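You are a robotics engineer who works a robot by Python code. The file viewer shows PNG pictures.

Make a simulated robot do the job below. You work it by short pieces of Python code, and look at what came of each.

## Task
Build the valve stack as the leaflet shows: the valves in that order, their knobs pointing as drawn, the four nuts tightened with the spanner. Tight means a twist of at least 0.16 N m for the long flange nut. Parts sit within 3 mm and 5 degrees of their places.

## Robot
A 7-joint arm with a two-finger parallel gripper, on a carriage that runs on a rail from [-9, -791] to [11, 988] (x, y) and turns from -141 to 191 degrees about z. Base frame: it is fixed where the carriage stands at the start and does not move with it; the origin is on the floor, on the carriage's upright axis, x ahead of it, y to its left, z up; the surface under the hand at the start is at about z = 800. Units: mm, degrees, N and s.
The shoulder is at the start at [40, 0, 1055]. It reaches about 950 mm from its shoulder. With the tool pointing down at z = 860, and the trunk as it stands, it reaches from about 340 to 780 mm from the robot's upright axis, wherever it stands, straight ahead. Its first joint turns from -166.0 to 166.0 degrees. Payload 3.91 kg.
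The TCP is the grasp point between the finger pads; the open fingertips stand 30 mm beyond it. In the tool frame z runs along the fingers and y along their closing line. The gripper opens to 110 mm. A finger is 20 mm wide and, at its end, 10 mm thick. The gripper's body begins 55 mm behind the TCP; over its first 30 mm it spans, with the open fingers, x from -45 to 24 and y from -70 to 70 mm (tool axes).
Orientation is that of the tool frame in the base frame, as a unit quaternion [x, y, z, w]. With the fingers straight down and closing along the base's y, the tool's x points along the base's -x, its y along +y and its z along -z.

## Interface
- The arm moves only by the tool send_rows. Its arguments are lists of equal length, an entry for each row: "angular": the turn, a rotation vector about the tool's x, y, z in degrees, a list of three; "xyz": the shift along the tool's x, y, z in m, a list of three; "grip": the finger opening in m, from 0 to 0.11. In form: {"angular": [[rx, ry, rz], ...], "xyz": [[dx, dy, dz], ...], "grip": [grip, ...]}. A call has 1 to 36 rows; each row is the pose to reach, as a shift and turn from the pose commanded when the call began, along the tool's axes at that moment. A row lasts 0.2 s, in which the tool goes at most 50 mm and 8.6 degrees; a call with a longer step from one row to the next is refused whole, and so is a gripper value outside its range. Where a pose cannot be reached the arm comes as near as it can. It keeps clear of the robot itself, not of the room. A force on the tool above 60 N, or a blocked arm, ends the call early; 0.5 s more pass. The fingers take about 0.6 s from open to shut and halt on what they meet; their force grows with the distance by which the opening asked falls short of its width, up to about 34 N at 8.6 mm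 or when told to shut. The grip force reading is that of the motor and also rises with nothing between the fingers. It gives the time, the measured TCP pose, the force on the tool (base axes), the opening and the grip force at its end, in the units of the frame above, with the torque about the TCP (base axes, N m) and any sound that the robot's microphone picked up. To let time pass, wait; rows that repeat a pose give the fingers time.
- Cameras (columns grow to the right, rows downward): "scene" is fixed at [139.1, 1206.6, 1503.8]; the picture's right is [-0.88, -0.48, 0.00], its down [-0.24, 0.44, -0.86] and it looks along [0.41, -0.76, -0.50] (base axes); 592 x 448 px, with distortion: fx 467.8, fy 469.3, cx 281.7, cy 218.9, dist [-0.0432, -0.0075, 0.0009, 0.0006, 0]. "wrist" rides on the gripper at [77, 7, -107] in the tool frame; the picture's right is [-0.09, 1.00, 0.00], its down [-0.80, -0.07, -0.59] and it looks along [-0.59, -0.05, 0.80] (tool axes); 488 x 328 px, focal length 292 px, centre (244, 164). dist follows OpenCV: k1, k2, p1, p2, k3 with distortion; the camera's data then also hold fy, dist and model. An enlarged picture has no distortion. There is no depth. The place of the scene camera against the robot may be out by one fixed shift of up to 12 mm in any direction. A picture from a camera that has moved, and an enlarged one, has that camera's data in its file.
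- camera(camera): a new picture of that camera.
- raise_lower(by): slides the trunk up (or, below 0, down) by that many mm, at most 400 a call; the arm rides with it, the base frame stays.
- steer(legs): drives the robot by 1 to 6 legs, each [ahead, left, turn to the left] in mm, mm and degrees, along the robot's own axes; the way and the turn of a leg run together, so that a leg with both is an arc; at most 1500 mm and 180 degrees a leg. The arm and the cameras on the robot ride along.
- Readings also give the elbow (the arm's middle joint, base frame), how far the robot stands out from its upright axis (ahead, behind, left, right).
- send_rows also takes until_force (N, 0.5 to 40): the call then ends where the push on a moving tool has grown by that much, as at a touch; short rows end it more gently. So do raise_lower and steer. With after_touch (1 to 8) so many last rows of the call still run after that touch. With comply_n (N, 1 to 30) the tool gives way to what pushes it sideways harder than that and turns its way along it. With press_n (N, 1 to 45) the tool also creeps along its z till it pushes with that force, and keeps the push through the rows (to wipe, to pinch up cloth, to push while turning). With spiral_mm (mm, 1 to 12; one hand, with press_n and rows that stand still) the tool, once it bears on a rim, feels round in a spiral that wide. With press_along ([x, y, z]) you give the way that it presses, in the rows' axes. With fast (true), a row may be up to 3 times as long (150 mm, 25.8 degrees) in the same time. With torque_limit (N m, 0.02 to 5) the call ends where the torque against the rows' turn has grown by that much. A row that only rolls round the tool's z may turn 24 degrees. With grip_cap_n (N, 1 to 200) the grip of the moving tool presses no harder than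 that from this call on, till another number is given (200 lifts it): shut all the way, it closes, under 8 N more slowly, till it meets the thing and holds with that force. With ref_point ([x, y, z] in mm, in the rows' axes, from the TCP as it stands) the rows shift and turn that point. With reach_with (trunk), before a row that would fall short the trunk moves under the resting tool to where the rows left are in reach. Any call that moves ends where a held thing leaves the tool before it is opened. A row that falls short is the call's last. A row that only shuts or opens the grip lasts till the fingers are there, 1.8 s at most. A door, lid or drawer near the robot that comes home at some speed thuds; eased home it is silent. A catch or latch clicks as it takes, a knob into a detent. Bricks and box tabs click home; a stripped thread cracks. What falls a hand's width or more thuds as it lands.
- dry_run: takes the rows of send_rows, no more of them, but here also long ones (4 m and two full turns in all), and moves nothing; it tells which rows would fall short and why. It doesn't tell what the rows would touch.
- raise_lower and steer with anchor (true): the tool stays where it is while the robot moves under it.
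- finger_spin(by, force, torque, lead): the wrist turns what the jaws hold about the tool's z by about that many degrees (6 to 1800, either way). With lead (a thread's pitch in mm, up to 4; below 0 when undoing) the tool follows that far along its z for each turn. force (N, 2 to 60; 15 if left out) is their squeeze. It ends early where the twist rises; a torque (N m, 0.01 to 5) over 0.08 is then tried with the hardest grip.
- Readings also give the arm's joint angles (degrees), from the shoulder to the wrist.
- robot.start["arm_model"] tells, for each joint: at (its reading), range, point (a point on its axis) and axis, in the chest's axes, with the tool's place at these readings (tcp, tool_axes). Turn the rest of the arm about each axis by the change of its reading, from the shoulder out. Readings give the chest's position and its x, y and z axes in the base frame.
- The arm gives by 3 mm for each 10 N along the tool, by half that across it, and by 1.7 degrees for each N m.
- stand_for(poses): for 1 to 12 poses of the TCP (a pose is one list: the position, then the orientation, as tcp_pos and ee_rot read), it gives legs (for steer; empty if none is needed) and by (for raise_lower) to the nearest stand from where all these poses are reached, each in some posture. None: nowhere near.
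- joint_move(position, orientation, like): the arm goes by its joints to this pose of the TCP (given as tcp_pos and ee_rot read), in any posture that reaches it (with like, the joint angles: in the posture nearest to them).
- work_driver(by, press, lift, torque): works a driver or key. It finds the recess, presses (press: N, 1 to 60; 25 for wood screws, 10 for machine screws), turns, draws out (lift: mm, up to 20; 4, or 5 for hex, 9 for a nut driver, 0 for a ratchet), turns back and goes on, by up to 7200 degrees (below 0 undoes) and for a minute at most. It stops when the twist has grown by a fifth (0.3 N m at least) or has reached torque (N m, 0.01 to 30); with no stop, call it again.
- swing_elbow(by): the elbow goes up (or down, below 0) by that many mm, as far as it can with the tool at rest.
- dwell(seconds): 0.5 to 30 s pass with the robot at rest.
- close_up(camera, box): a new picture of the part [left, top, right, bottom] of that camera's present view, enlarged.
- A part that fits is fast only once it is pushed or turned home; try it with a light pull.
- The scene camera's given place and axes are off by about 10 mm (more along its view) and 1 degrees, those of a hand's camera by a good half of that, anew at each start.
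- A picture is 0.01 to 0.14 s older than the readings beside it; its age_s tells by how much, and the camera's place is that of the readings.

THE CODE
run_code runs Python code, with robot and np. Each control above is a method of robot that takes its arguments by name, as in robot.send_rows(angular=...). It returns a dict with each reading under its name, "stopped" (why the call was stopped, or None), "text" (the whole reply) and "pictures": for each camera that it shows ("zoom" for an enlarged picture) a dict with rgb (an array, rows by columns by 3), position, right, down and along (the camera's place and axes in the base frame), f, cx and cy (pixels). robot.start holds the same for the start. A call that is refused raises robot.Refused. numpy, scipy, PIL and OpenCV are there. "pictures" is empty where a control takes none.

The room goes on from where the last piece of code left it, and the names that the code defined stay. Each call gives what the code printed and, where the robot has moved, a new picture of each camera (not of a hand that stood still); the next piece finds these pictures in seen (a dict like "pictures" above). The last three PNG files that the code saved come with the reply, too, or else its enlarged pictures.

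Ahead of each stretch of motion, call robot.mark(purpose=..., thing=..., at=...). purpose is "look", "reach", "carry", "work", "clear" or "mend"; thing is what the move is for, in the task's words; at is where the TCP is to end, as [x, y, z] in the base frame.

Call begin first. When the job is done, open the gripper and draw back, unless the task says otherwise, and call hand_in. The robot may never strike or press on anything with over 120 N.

Request:
begin()

```text
The code runs in /workdir/runs/start0.
t: 0.0
tcp_pos: [404.7, 279.3, 1239.0]
ee_rot: [-0.001, 1.0, 0.0, 0.0]
wrist_force: [0.3, -0.2, -0.2]
moment: [-0.04, -0.01, 0.01]
gripper_width: 110.0
grip_force: 0.1
joint angles: [-38.7, 9.2, -1.4, 83.8, 0.2, 87.1, 37.3]
elbow: [115.5, 59.8, 1424.7]
trunk travel left (down, up): [-500.0, 90.0]
robot x, y, heading: [-1.0, 2.8, -0.3]
stands out: [459.0, 209.0, 1200.0, 1003.0]
chest position: [-0.9, 1.0, 1055.0]
chest axes: [[1.0, 0.0, 0.0], [0.0, 1.0, 0.0], [0.0, 0.0, 1.0]]
at 0 s; pictures: scene, wrist
```

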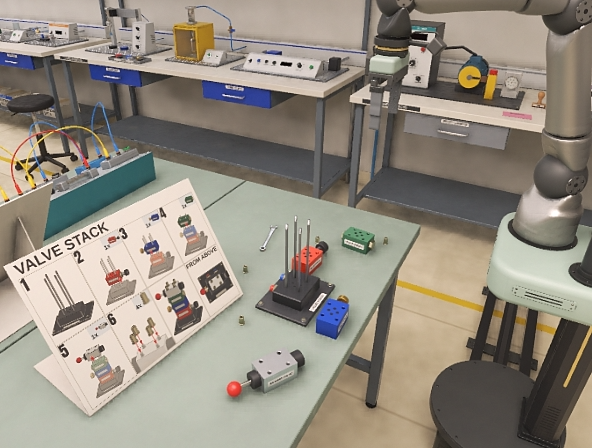

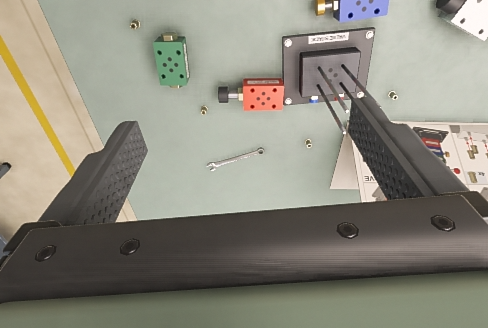

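```python
from PIL import Image
import json
def save(p,name,scale=1):
    im=Image.fromarray(np.asarray(p['rgb']).astype(np.uint8))
    if scale!=1: im=im.resize((int(im.width*scale),int(im.height*scale)),Image.LANCZOS)
    im.save(name)
print({k:v for k,v in robot.start.items() if k not in('pictures',)})
for k,p in robot.start['pictures'].items():
    print(k,{a:(b if a!='rgb' else b.shape) for a,b in p.items()})
r=robot.close_up(camera='scene',box=[0,170,250,420])
print(r['text'])
p=r['pictures']['zoom'];print({a:(b if a!='rgb' else b.shape) for a,b in p.items()})
save(p,'a.png',2)
r=robot.close_up(camera='scene',box=[215,200,415,410]);save(r['pictures']['zoom'],'b.png',2)
```

```text
{'stopped': None, 'text': 't: 0.0\ntcp_pos: [404.7, 279.3, 1239.0]\nee_rot: [-0.001, 1.0, 0.0, 0.0]\nwrist_force: [0.3, -0.2, -0.2]\nmoment: [-0.04, -0.01, 0.01]\ngripper_width: 110.0\ngrip_force: 0.1\njoint angles: [-38.7, 9.2, -1.4, 83.8, 0.2, 87.1, 37.3]\nelbow: [115.5, 59.8, 1424.7]\ntrunk travel left (down, up): [-500.0, 90.0]\nrobot x, y, heading: [-1.0, 2.8, -0.3]\nstands out: [459.0, 209.0, 1200.0, 1003.0]\nchest position: [-0.9, 1.0, 1055.0]\nchest axes: [[1.0, 0.0, 0.0], [0.0, 1.0, 0.0], [0.0, 0.0, 1.0]]', 't': 0.0, 'tcp_pos': [404.7, 279.3, 1239.0], 'ee_rot': [-0.001, 1.0, 0.0, 0.0], 'wrist_force': [0.3, -0.2, -0.2], 'moment': [-0.04, -0.01, 0.01], 'gripper_width': 110.0, 'grip_force': 0.1, 'joint angles': [-38.7, 9.2, -1.4, 83.8, 0.2, 87.1, 37.3], 'elbow': [115.5, 59.8, 1424.7], 'trunk travel left (down, up)': [-500.0, 90.0], 'robot x, y, heading': [-1.0, 2.8, -0.3], 'stands out': [459.0, 209.0, 1200.0, 1003.0], 'chest position': [-0.9, 1.0, 1055.0], 'chest axes': [[1.0, 0.0, 0.0], [0.0, 1.0, 0.0], [0.0, 0.0, 1.0]], 'arm_model': {'at': [-38.73, 9.17, -1.45, 83.77, 0.23, 87.07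, 37.28], 'range': [[-164.0, 164.0], [-84.0, 118.0], [-147.0, 147.0], [2.0, 147.0], [-164.0, 164.0], [-115.0, 115.0], [-172.0, 172.0]], 'point': [[40.0, 0.0, -160.0], [40.0, 0.0, 0.0], [54.2, 11.4, 112.5], [117.0, 60.5, 369.1], [209.9, 131.5, 401.0], [404.4, 279.6, 388.4], [404.4, 279.6, 318.4]], 'axis': [[0.0, 0.0, -1.0], [-0.6257, 0.7801, 0.0], [0.1243, 0.0997, 0.9872], [-0.606, 0.7954, -0.004], [0.7945, 0.6051, -0.0512], [-0.6059, 0.7956, -0.0001], [0.0, -0.0001, -1.0]], 'slides': [False, False, False, False, False, False, False], 'tcp': [404.4, 279.6, 183.4], 'tool_axes': [[-1.0, -0.0002, 0.0], [-0.0002, 1.0, -0.0001], [0.0, -0.0001, -1.0]]}}
scene {'position': array([ 139.1, 1206.6, 1503.8]), 'right': array([-0.8789, -0.477 ,  0.    ]), 'down': array([-0.2403,  0.4427, -0.8639]), 'along': array([ 0.4121, -0.7592, -0.5037]), 'f': 467.8, 'cx': 281.7, 'cy': 218.9, 'fy': 469.3, 'dist': array([-0.0432, -0.0075,  0.0009,  0.0006,  0.    ]), 'model': 'radial', 'age_s': 0.112, 'rgb': (448, 592, 3)}
wrist {'position': array([ 326.3,  285.7, 1345.4]), 'right': array([8.690e-02, 9.962e-01, 7.000e-04]), 'down': array([ 0.8003, -0.0702,  0.5955]), 'along': array([ 0.5933, -0.0512, -0.8034]), 'f': 291.6, 'cx': 244.0, 'cy': 164.0, 'age_s': 0.118, 'rgb': (328, 488, 3)}
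1.76 times; it has an f, cx and cy of its own
{'position': array([ 139.1, 1206.6, 1503.8]), 'right': array([-0.8789, -0.477 ,  0.    ]), 'down': array([-0.2403,  0.4427, -0.8639]), 'along': array([ 0.4121, -0.7592, -0.5037]), 'f': 823.9, 'cx': 570.9, 'cy': 87.7, 'age_s': 0.112, 'rgb': (450, 592, 3)}
at 0 s; pictures: a.png, b.png
```

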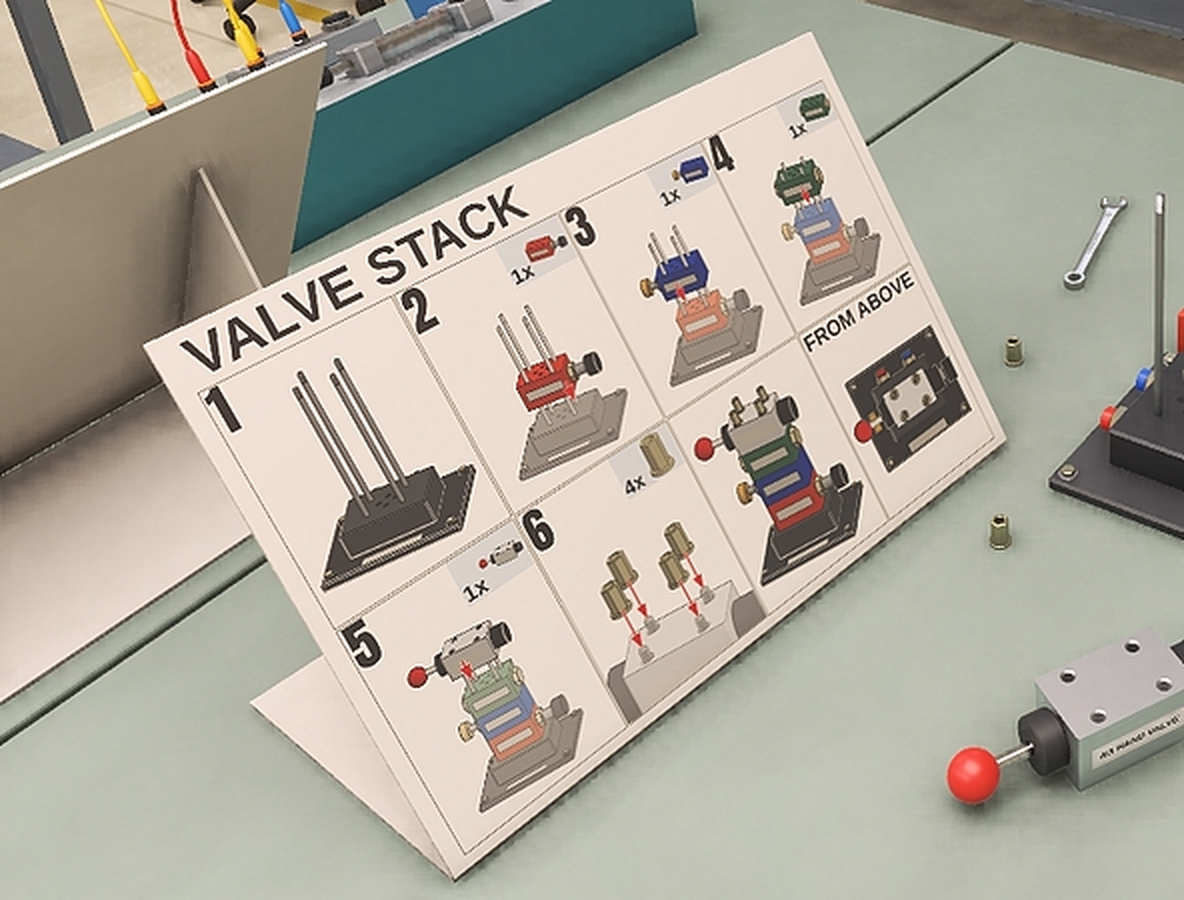

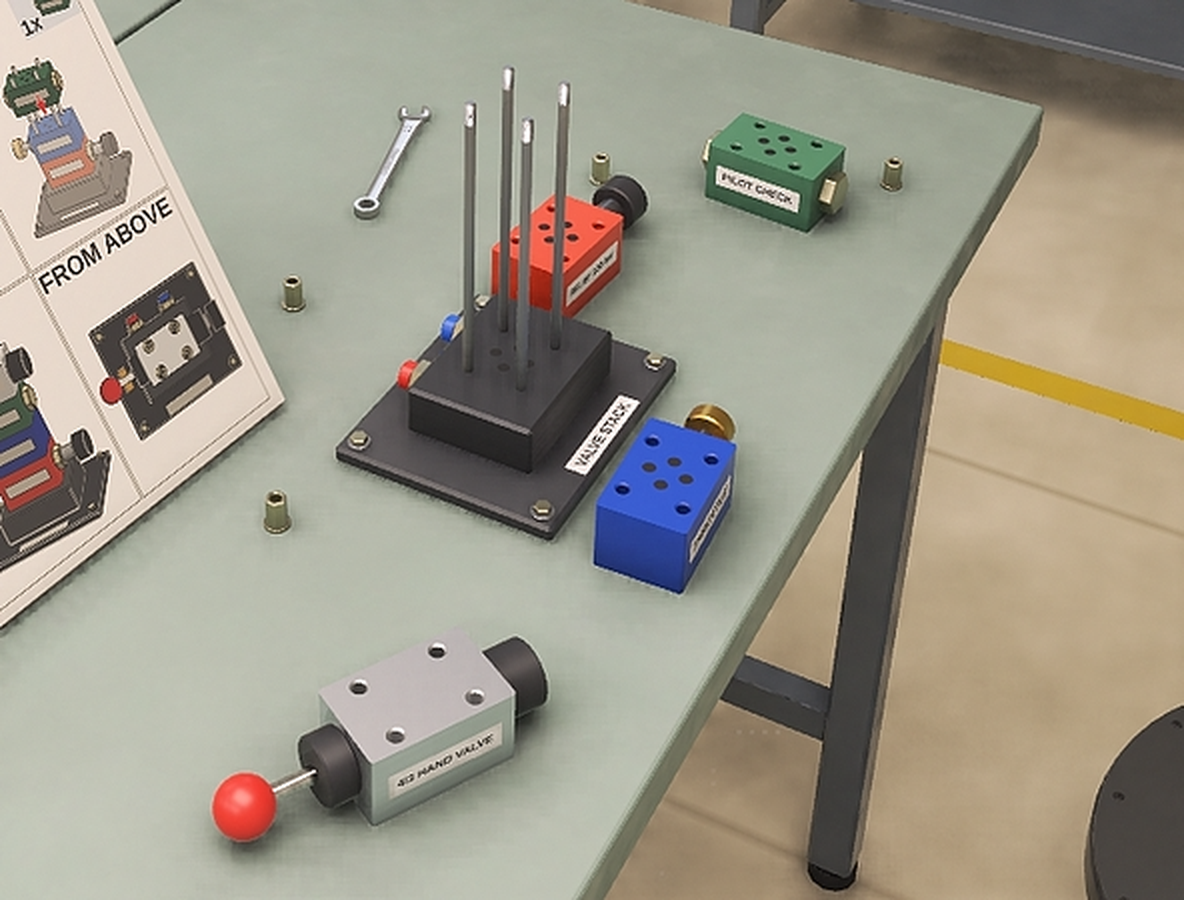

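```python
import cv2
def zoom(cam,box,name=None,scale=2):
    r=robot.close_up(camera=cam,box=box);p=r['pictures']['zoom']
    if name: save(p,name,scale)
    return p
z1=zoom('scene',[150,250,250,345],'a.png')
z2=zoom('scene',[90,195,220,295],'b.png')
z3=zoom('scene',[50,290,180,400],'c.png')
```

```text
at 0 s; pictures: a.png, b.png, c.png
```

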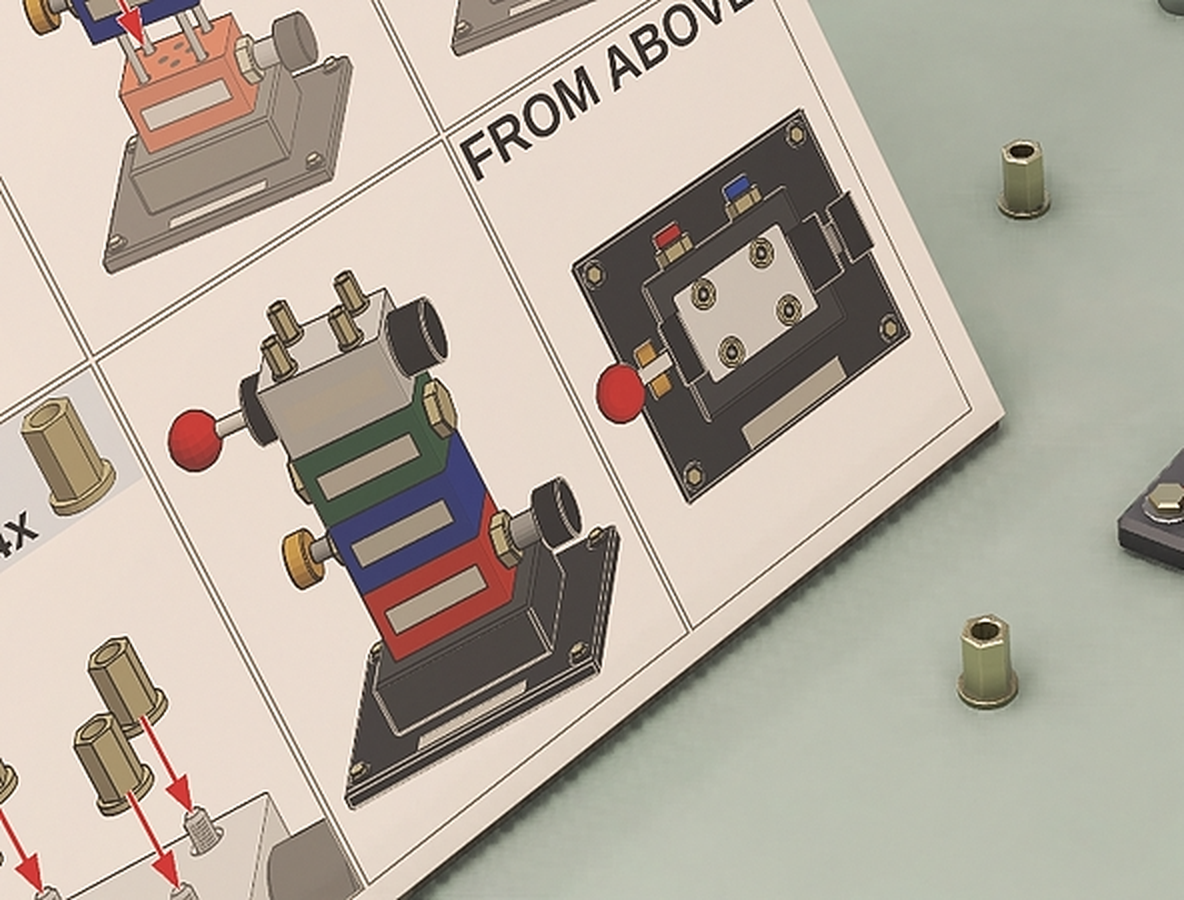

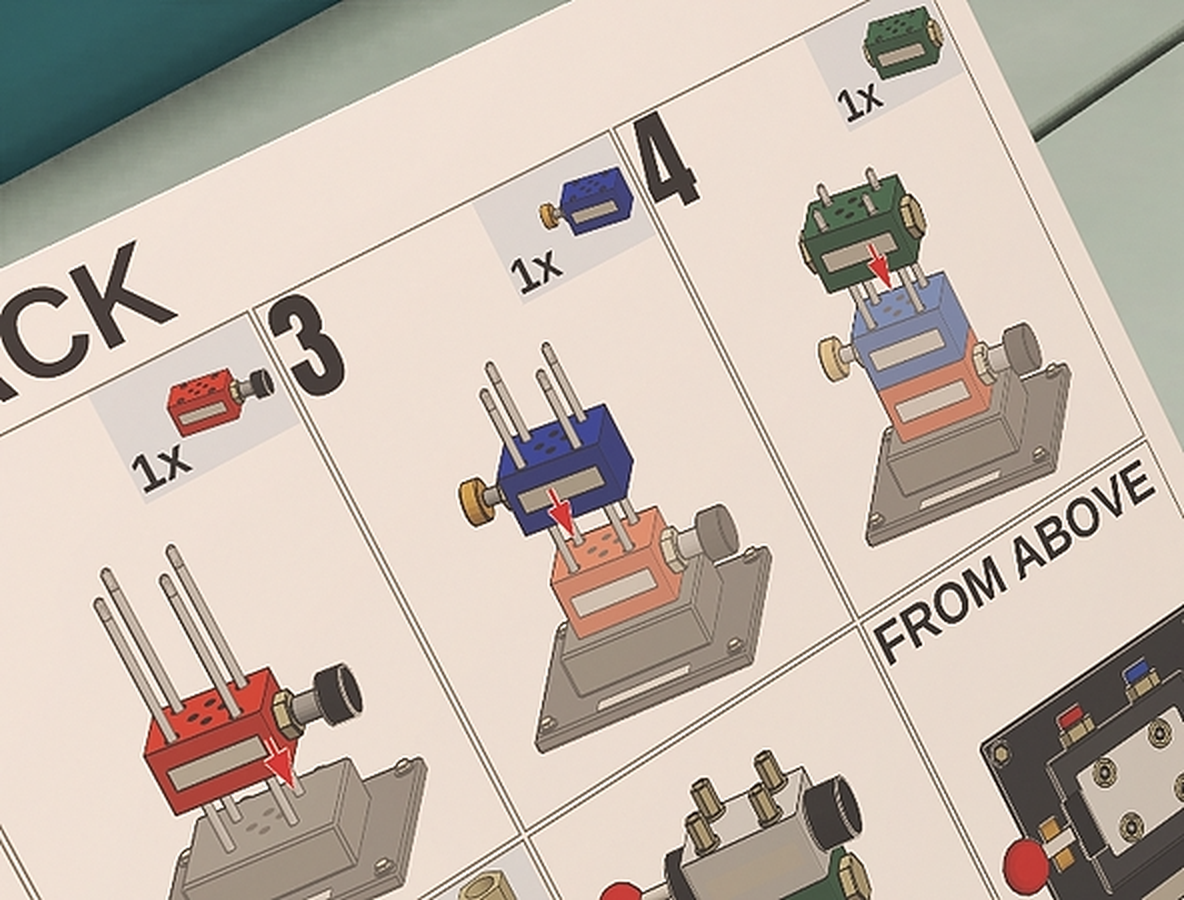

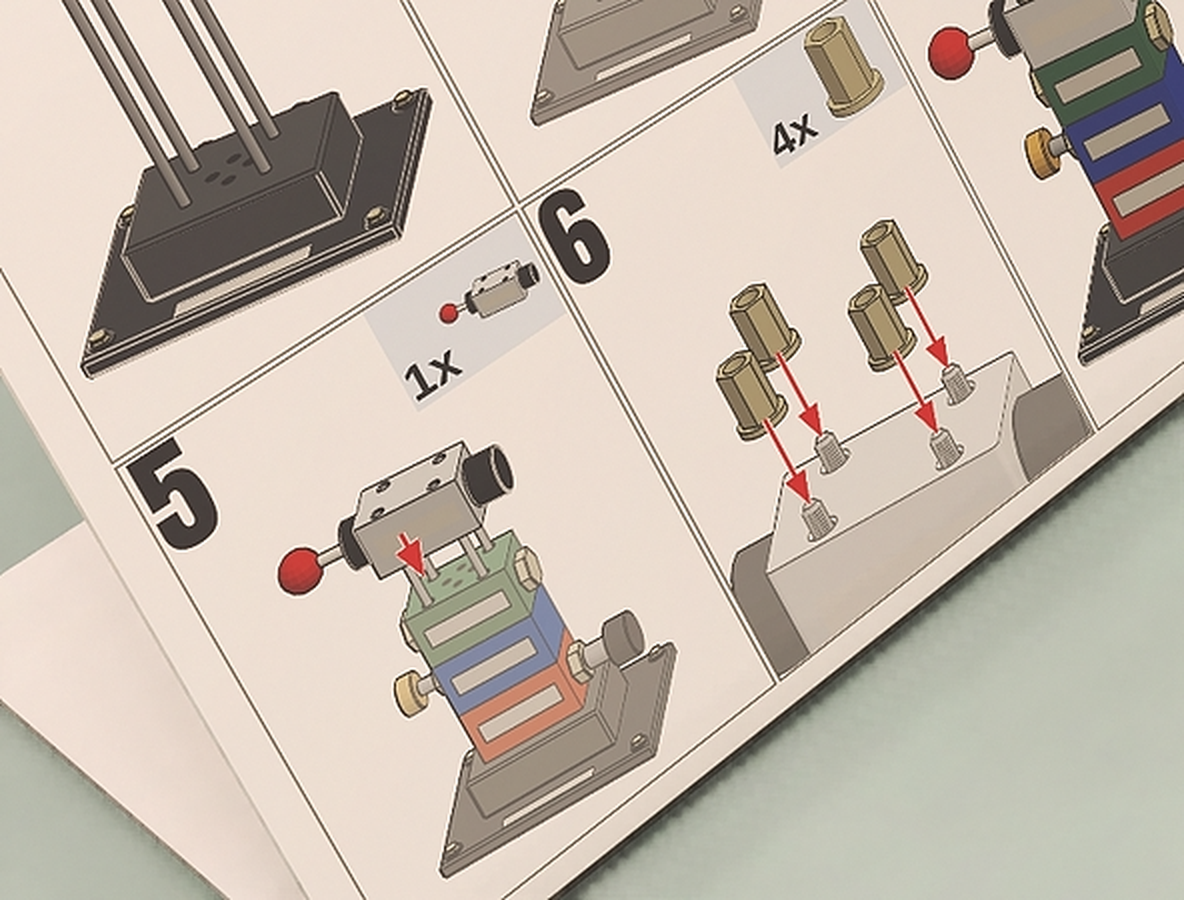

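```python
W0={}
W0['base']=zoom('wrist',[270,20,400,140],'a.png')
W0['red']=zoom('wrist',[120,10,290,125],'b.png')
W0['sp']=zoom('wrist',[195,120,325,190],'c.png')
for k,p in W0.items(): print(k,{a:(b if a!='rgb' else b.shape) for a,b in p.items()})
```

```text
base {'position': array([ 326.3,  285.7, 1345.4]), 'right': array([8.690e-02, 9.962e-01, 7.000e-04]), 'down': array([ 0.8003, -0.0702,  0.5955]), 'along': array([ 0.5933, -0.0512, -0.8034]), 'f': 797.0, 'cx': -4.7, 'cy': 393.6, 'age_s': 0.118, 'rgb': (328, 488, 3)}
red {'position': array([ 326.3,  285.7, 1345.4]), 'right': array([8.690e-02, 9.962e-01, 7.000e-04]), 'down': array([ 0.8003, -0.0702,  0.5955]), 'along': array([ 0.5933, -0.0512, -0.8034]), 'f': 831.7, 'cx': 355.2, 'cy': 439.2, 'age_s': 0.118, 'rgb': (328, 488, 3)}
sp {'position': array([ 326.3,  285.7, 1345.4]), 'right': array([8.690e-02, 9.962e-01, 7.000e-04]), 'down': array([ 0.8003, -0.0702,  0.5955]), 'along': array([ 0.5933, -0.0512, -0.8034]), 'f': 1094.6, 'cx': 183.9, 'cy': 197.8, 'age_s': 0.118, 'rgb': (328, 488, 3)}
at 0 s; pictures: a.png, b.png, c.png
```

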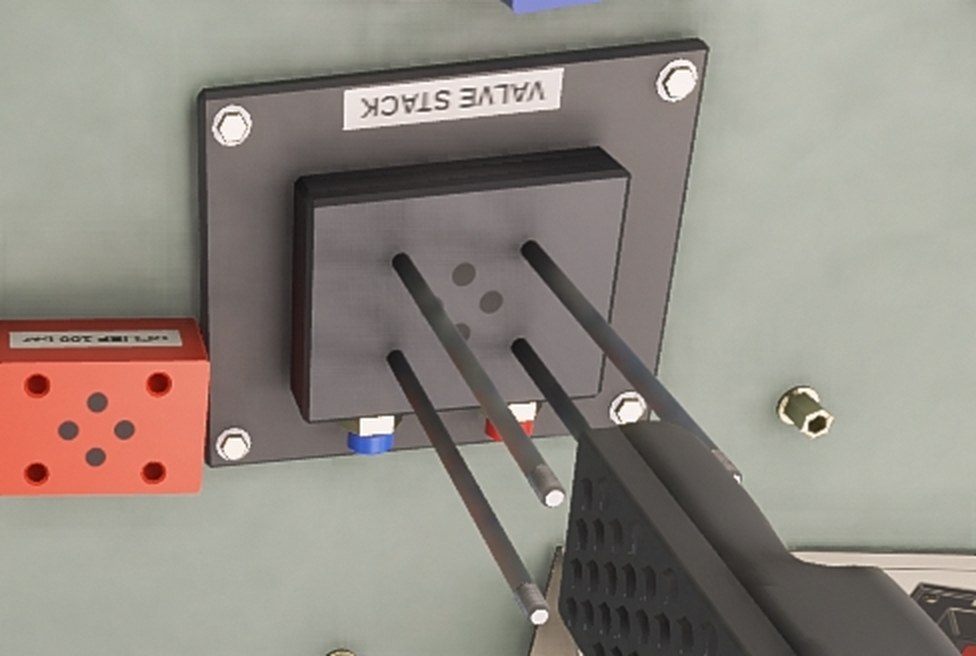

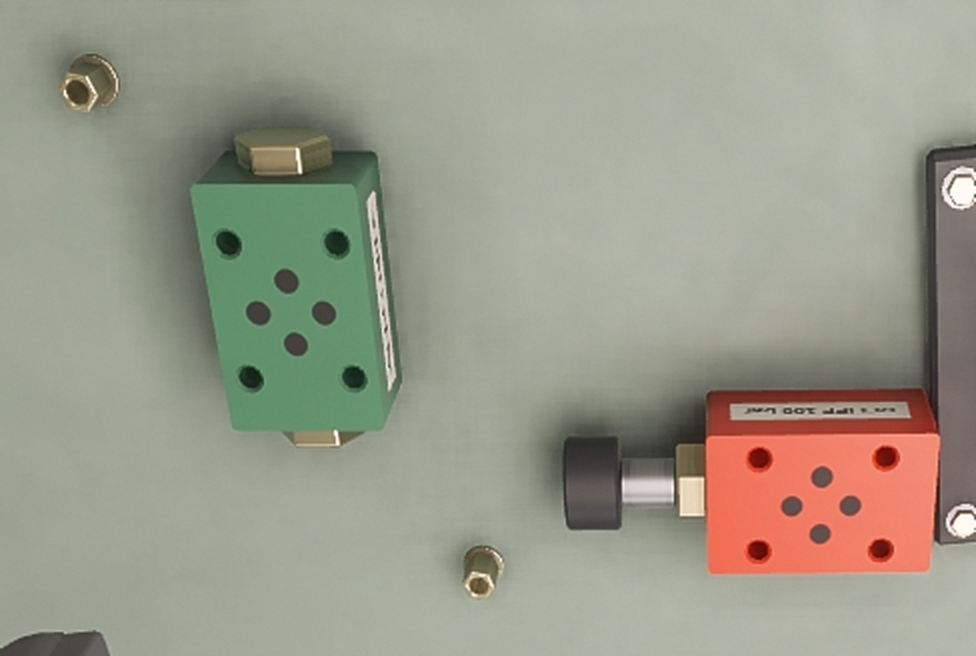

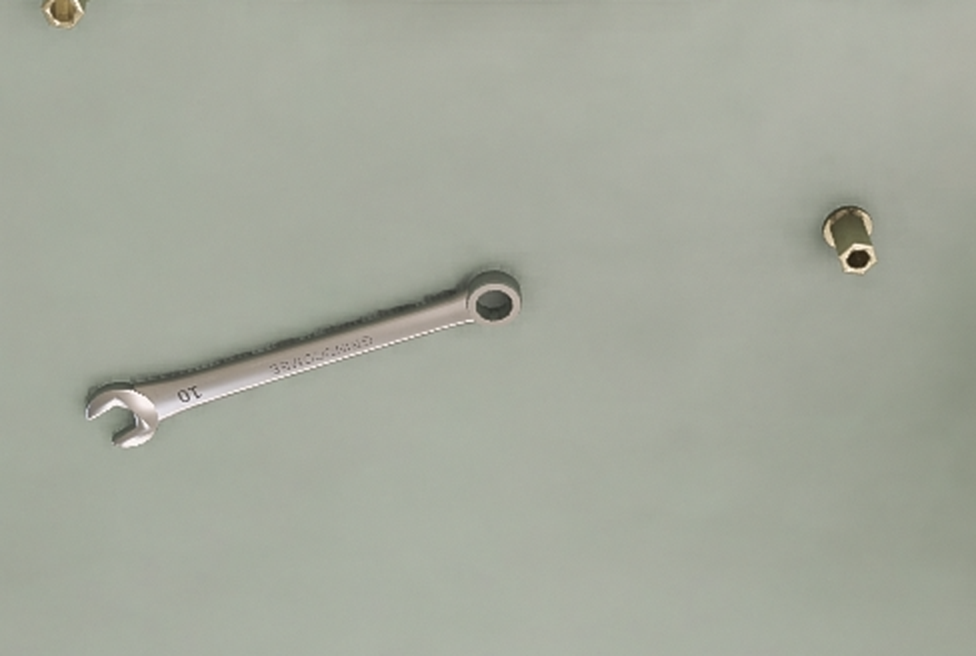

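```python
import time, pickle
from scipy.spatial.transform import Rotation as Rot, Slerp
from scipy.optimize import least_squares
np.set_printoptions(precision=2,suppress=True,linewidth=160)
SZ={'wrist':(488,328),'scene':(592,448)}
F0={'wrist':(291.6,244.,164.),'scene':(467.8,281.7,218.9)}
def mosaic(cam,box,k=6):
    W,H=SZ[cam];f0,cx0,cy0=F0[cam]
    l,t,r,b=box
    f=f0*k;cx=(cx0-l)*k;cy=(cy0-t)*k
    ow,oh=int((r-l)*k),int((b-t)*k)
    acc=np.zeros((oh,ow,3));ws=np.zeros((oh,ow))
    tw,th=W/k,H/k
    nx=max(1,int(np.ceil((r-l-tw)/(tw*0.88)))+1);ny=max(1,int(np.ceil((b-t-th)/(th*0.88)))+1)
    for x in np.linspace(l,max(l,r-tw),nx):
        for y in np.linspace(t,max(t,b-th),ny):
            x=min(x,W-tw);y=min(y,H-th)
            p=robot.close_up(camera=cam,box=[float(x),float(y),float(x+tw),float(y+th)])['pictures']['zoom']
            s=f/p['f']
            # pixel-centre convention: coordinate = index+0.5
            M=np.array([[s,0,cx-s*p['cx']+0.5*s-0.5],[0,s,cy-s*p['cy']+0.5*s-0.5]])
            im=p['rgb'].astype(np.float32);h,w=im.shape[:2]
            wx=np.minimum(np.arange(w)+1,w-np.arange(w))[None,:];wy=np.minimum(np.arange(h)+1,h-np.arange(h))[:,None]
            wt=np.minimum(np.minimum(wx,wy),20).astype(np.float32)
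            wi=cv2.warpAffine(wt,M,(ow,oh));ii=cv2.warpAffine(im,M,(ow,oh),flags=cv2.INTER_CUBIC,borderMode=cv2.BORDER_REPLICATE)
            acc+=ii*wi[...,None];ws+=wi
    out=dict(p);out.update(rgb=np.clip(acc/np.maximum(ws,1e-6)[...,None],0,255).astype(np.uint8),f=f,cx=cx,cy=cy)
    return out
t0=time.time()
S0=mosaic('scene',[215,205,400,405]);print(time.time()-t0)
save(S0,'a.png')
V0=mosaic('wrist',[120,0,410,180]);print(time.time()-t0)
V0['tcp']=np.array(robot.start['tcp_pos']);V0['q']=np.array(robot.start['ee_rot'])
save(V0,'b.png')
print(S0['rgb'].shape,V0['rgb'].shape)
```

```text
8.488636493682861
21.28586983680725
(1200, 1110, 3) (1080, 1740, 3)
at 0 s; pictures: a.png, b.png
```

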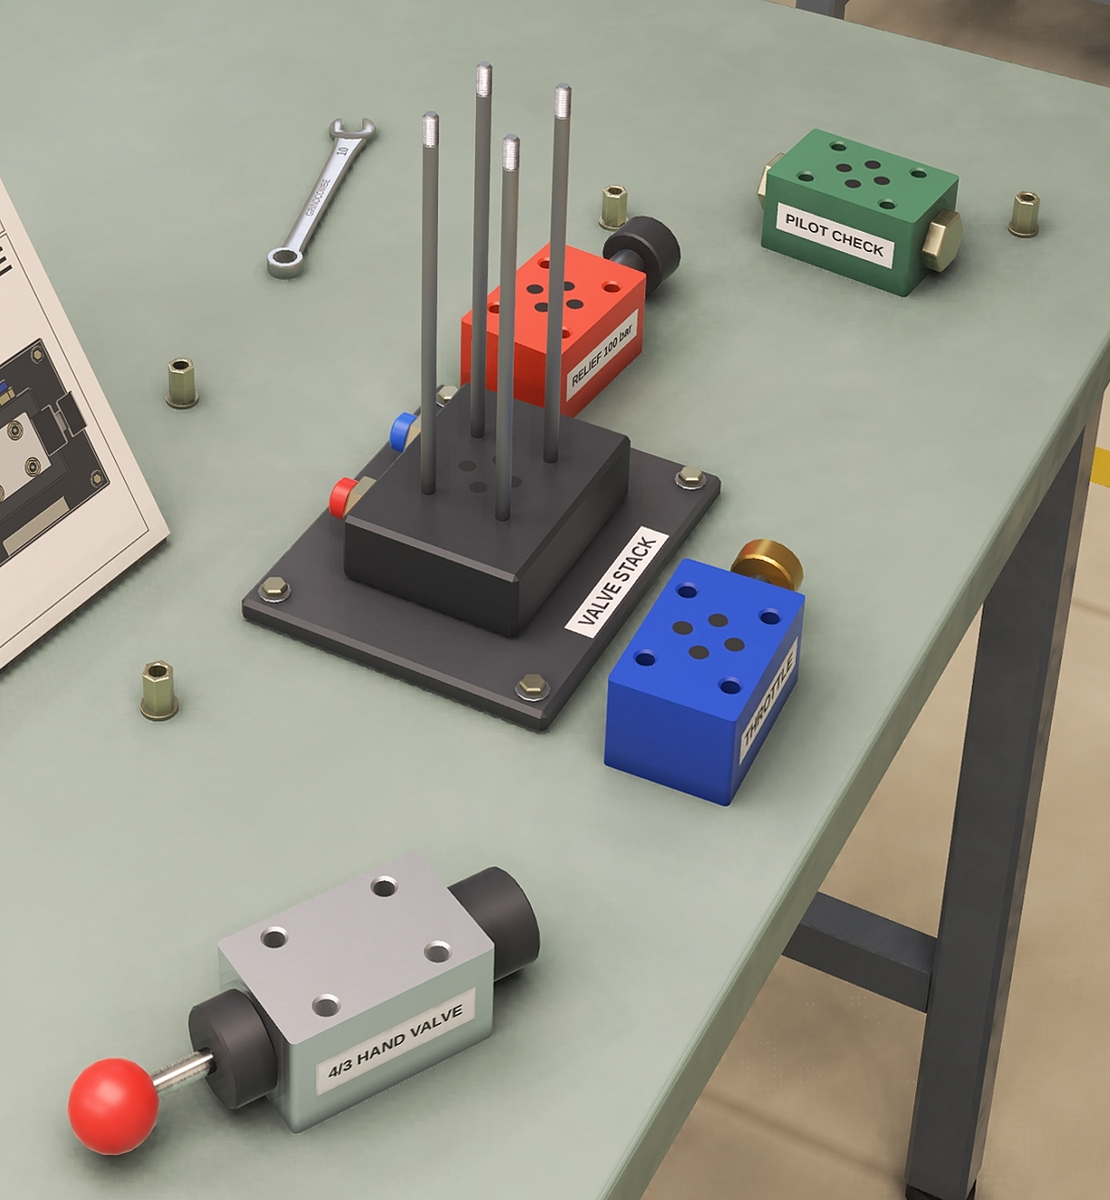

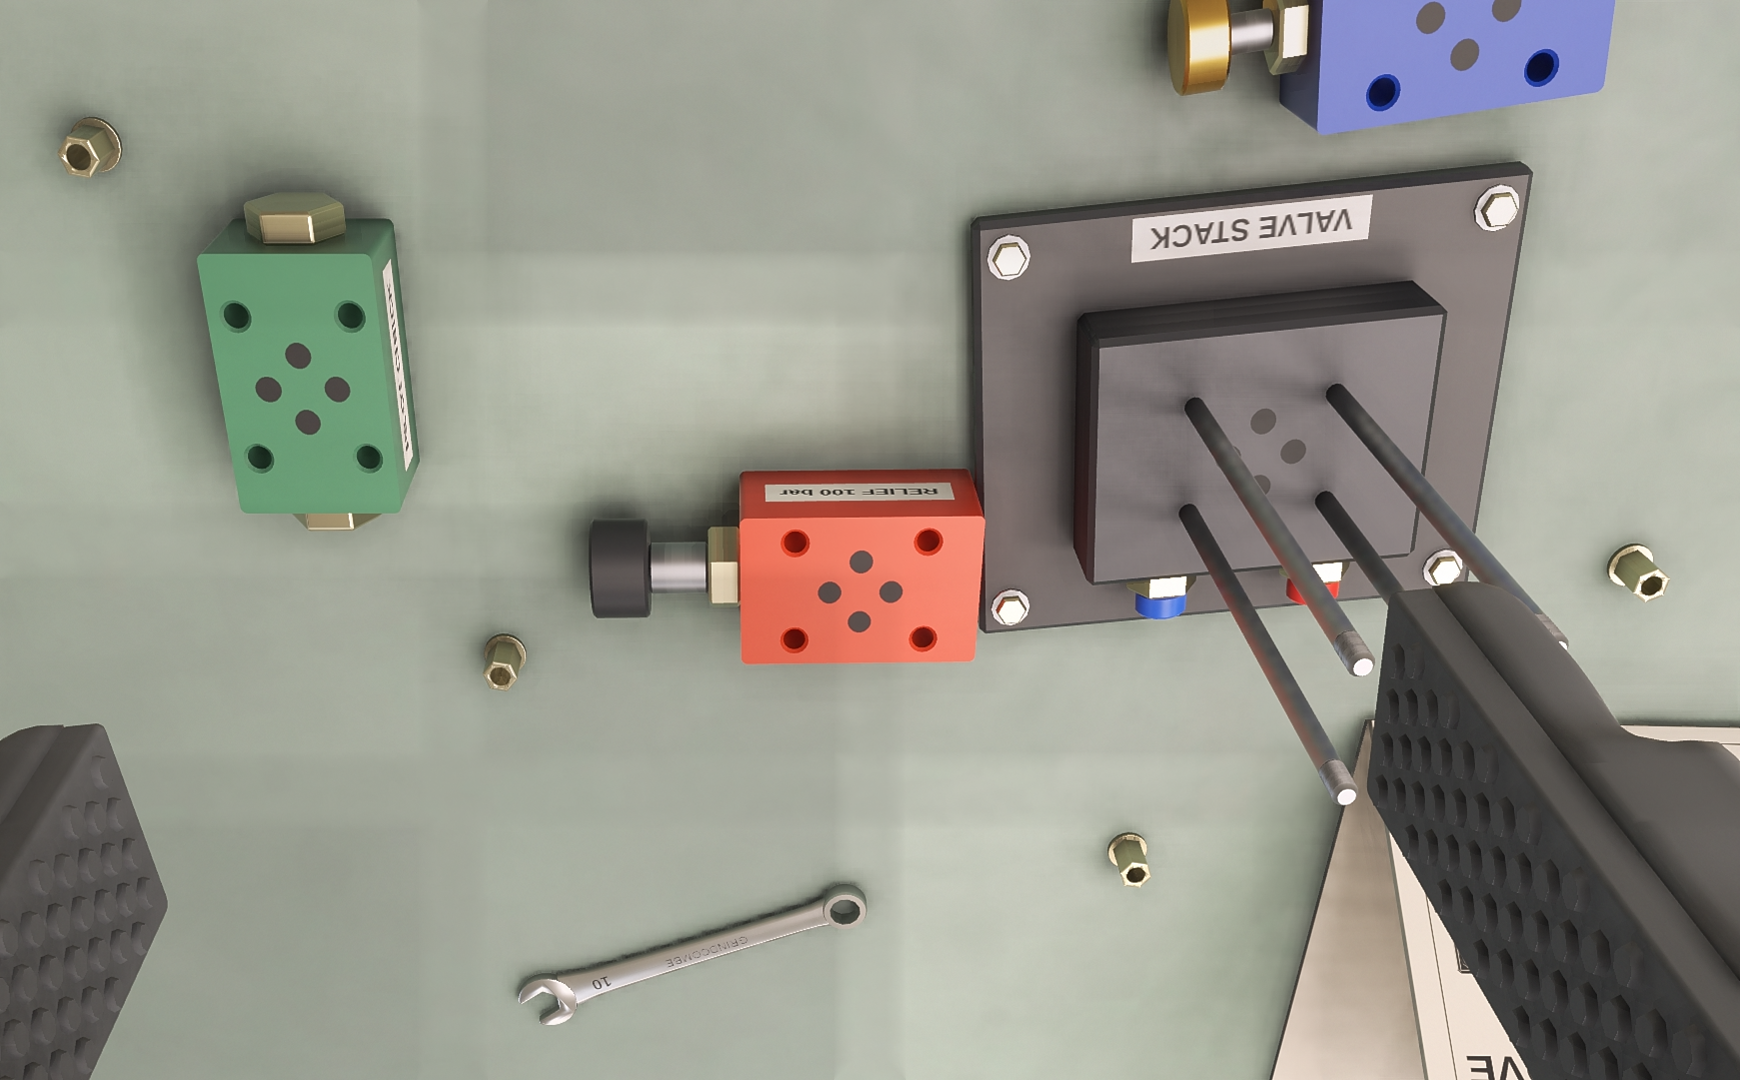

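```python
def ray(p,uv):
    d=np.array(p['along'])+np.array(p['right'])*(uv[0]-p['cx'])/p['f']+np.array(p['down'])*(uv[1]-p['cy'])/p['f']
    return np.array(p['position'],float),d/np.linalg.norm(d)
def proj(p,X):
    d=np.asarray(X,float)-p['position'];z=d@p['along']
    return np.stack([p['cx']+p['f']*(d@p['right'])/z,p['cy']+p['f']*(d@p['down'])/z],-1)
def onz(p,uv,z):
    o,d=ray(p,uv);return o+d*(z-o[2])/d[2]
def tri(obs):
    A=np.zeros((3,3));b=np.zeros(3);rs=[ray(p,uv) for p,uv in obs]
    for o,d in rs:
        M=np.eye(3)-np.outer(d,d);A+=M;b+=M@o
    X=np.linalg.solve(A,b)
    return X,[np.linalg.norm(np.cross(X-o,d)) for o,d in rs]
pairs={'g+-':((838,146),(260,457)),'g--':((919,173),(236,315)),'g++':((806,177),(369,457)),'g-+':((888,205),(351,315)),
'r--':((611,287),(795,541)),'r+-':((545,263),(794,639)),'r++':((495,309),(923,637)),'r-+':((565,333),(928,540)),
'b+-':((687,591),(1383,92)),'b++':((645,658),(1541,67)),
't+-':((484,65),(1346,796)),'t--':((563,87),(1362,666)),
'n1':((1026,198),(78,157)),'n2':((614,190),(500,676)),'n3':((181,364),(1136,874)),'n4':((157,669),(1653,583)),
'ring':((285,256),(845,910)),'B--':((691,475),(1009,258)),'B-+':((533,683),(1499,208)),'B++':((274,586),(1444,568)),'B+-':((447,392),(1011,608)),
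'f+-':((477,434),(1188,512)),'f--':((551,458),(1194,406)),'f++':((428,490),(1325,500)),'f-+':((503,516),(1336,392))}
P0={}
for k,(a,b) in pairs.items():
    X,e=tri([(S0,a),(V0,b)]);P0[k]=X;print(k,X,np.round(e,1))
for a,b in [('g+-','g--'),('g+-','g++'),('r--','r-+'),('r--','r+-'),('b+-','b++'),('t+-','t--'),('B--','B-+'),('B--','B+-')]:
    print(a,b,np.linalg.norm(P0[a]-P0[b]))
```

```text
g+- [498.88 120.6  815.13] [4.3 4.3]
g-- [457.49 123.65 813.69] [3.8 3.8]
g++ [501.71 154.16 815.64] [4.2 4.2]
g-+ [460.29 157.57 814.42] [3.8 3.8]
r-- [539.96 282.93 818.99] [3. 3.]
r+- [572.92 280.31 819.55] [3.2 3.2]
r++ [576.04 322.19 819.64] [3. 3.]
r-+ [542.4  324.51 820.1 ] [3.4 3.4]
b+- [428.98 451.29 819.05] [0.5 0.5]
b++ [426.86 492.79 819.77] [0. 0.]
t+- [541.19 406.66 992.27] [3.3 3.3]
t-- [508.83 406.67 991.5 ] [2.9 2.9]
n1 [416.46  81.22 788.05] [3.3 3.3]
n2 [587.15 178.26 796.89] [4.6 4.6]
n3 [685.96 399.11 802.29] [3.1 3.1]
n4 [589.09 564.63 801.99] [0.4 0.4]
ring [699.25 291.63 790.74] [4.1 4.1]
B-- [469.33 353.39 790.93] [1.8 1.8]
B-+ [468.68 497.51 793.66] [0.2 0.2]
B++ [580.13 497.47 795.13] [1.1 1.1]
B+- [581.33 354.   794.07] [2. 2.]
f+- [541.35 405.28 820.88] [2.2 2.2]
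f-- [508.58 405.07 820.64] [2. 2.]
f++ [541.03 447.01 821.81] [1.9 1.9]
f-+ [508.29 446.89 821.24] [1.5 1.5]
g+- g-- 41.52668351425077
g+- g++ 33.68216649798132
r-- r-+ 41.65853891892255
r-- r+- 33.074720945051624
b+- b++ 41.565767734870725
t+- t-- 32.37079828685594
B-- B-+ 144.15506901030608
B-- B+- 112.04129401358666
at 0 s; pictures: none, as the robot has not moved
```

```python
G0=mosaic('scene',[335,0,434,140]);save(G0,'a.png')
Vall=mosaic('wrist',[0,0,488,328],k=3);save(Vall,'b.png')
print(robot.stand_for(poses=[[440,680,840,0,1,0,0],[414,87,840,0,1,0,0],[700,240,830,0,1,0,0],[519,422,1060,0,1,0,0]]))
```

```text
{'stopped': None, 'text': 'legs: [[2.7, 233.7, 0.0]]\nby: 0.0', 'legs': [[2.7, 233.7, 0.0]], 'by': 0.0, 'pictures': {}}
at 0 s; pictures: scene, wrist, a.png, b.png
```

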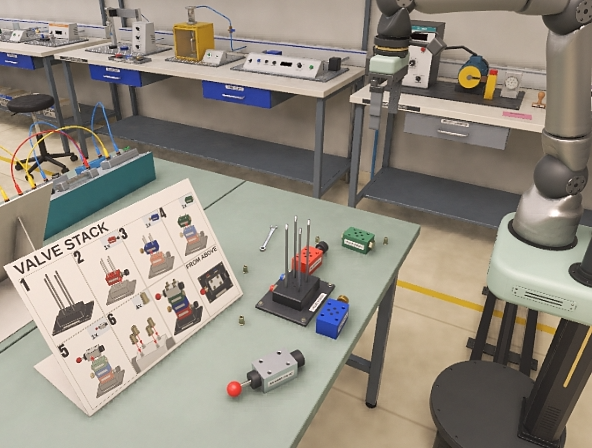

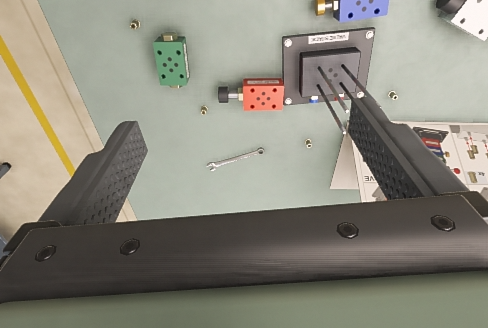

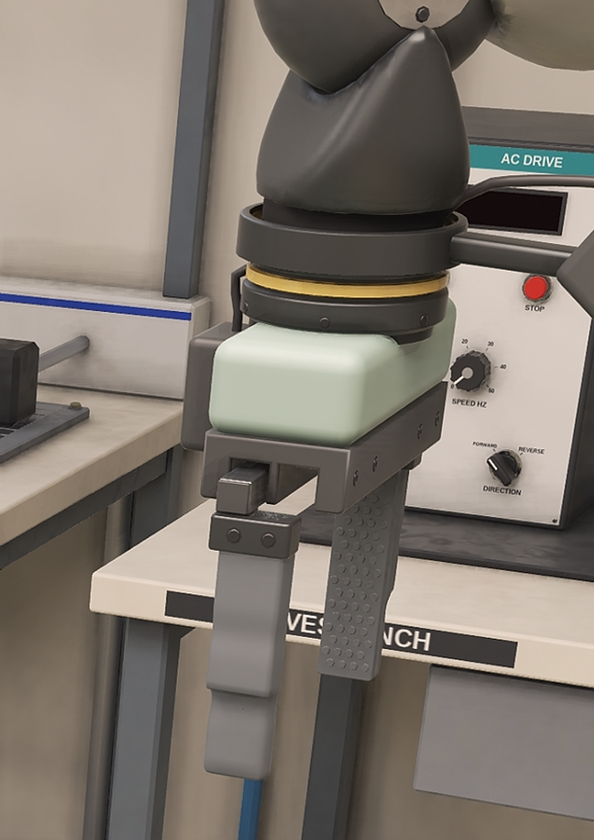

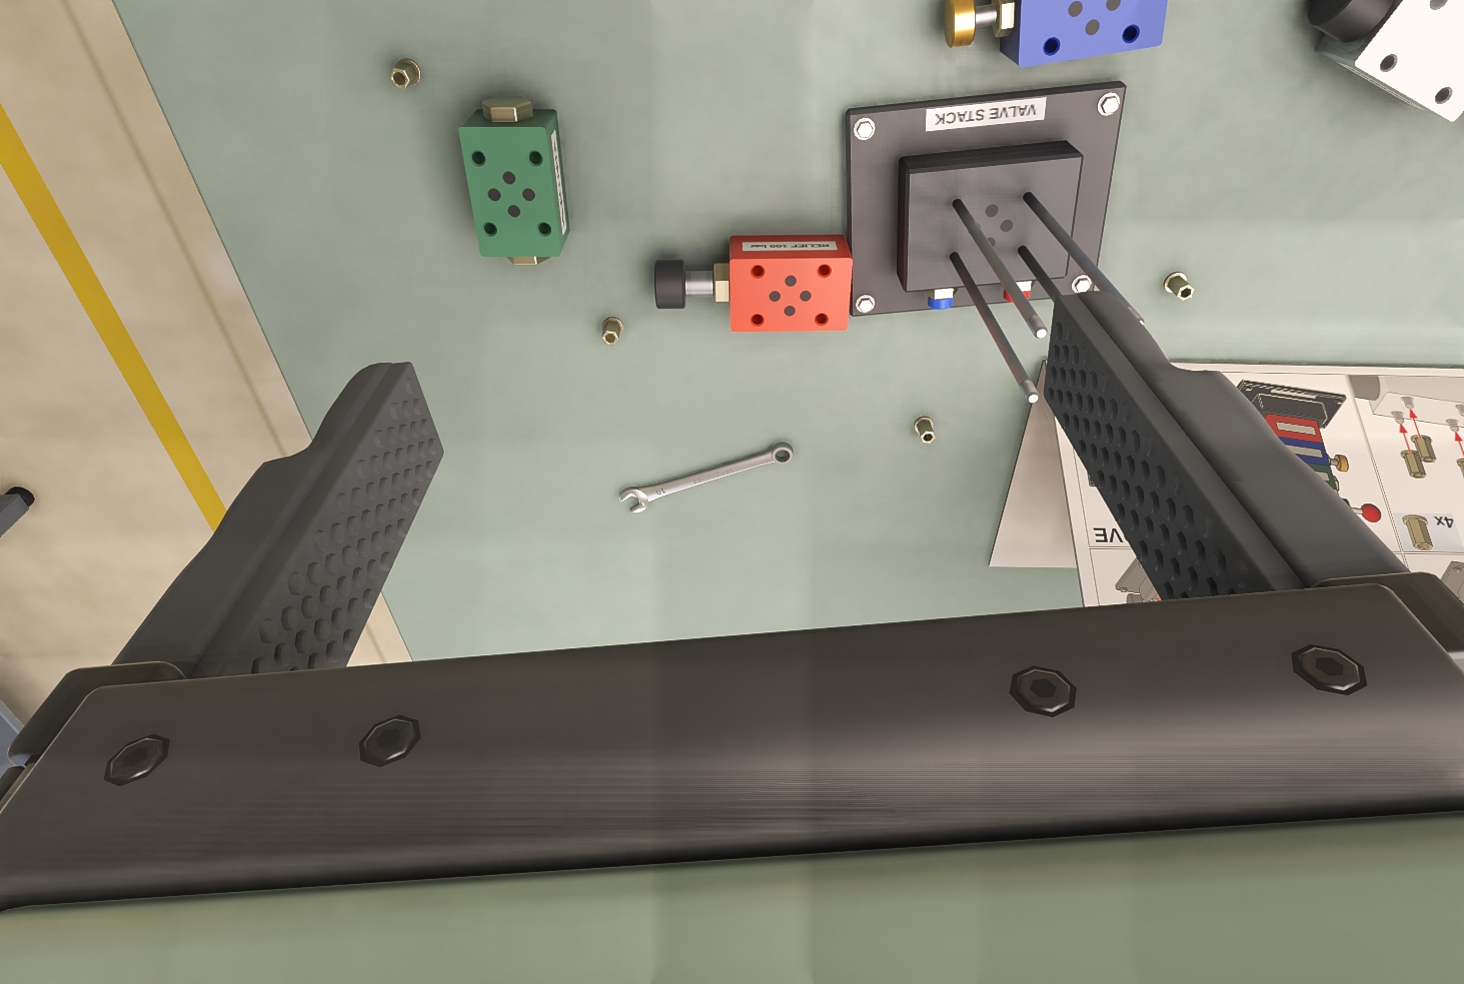

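```python
G1=mosaic('scene',[355,0,475,140])
def Rq(q): return Rot.from_quat(q).as_matrix()
R0=Rq(robot.start['ee_rot']);T0=np.array(robot.start['tcp_pos'])
im=G1['rgb'].copy()
def dot(im,uv,c=(255,0,0),r=3,txt=None):
    cv2.circle(im,(int(round((uv[0]-.5)*16)),int(round((uv[1]-.5)*16))),r*16,c,1,cv2.LINE_AA,4)
    if txt: cv2.putText(im,txt,(int(uv[0])+5,int(uv[1])-5),0,0.45,c,1,cv2.LINE_AA)
for pt in [(10,55,30),(-10,55,30),(10,-55,30),(-10,-55,30),(77,7,-107),(24,70,-55),(-24,70,-55),(97,7,-107),(77,7,-87),(77,7,-127),(0,0,-205)]:
    dot(im,proj(G1,T0+R0@np.array(pt)),txt=str(pt))
Image.fromarray(im).resize((1080,1260),Image.LANCZOS).save('a.png')
```

```text
at 0 s; pictures: a.png
```

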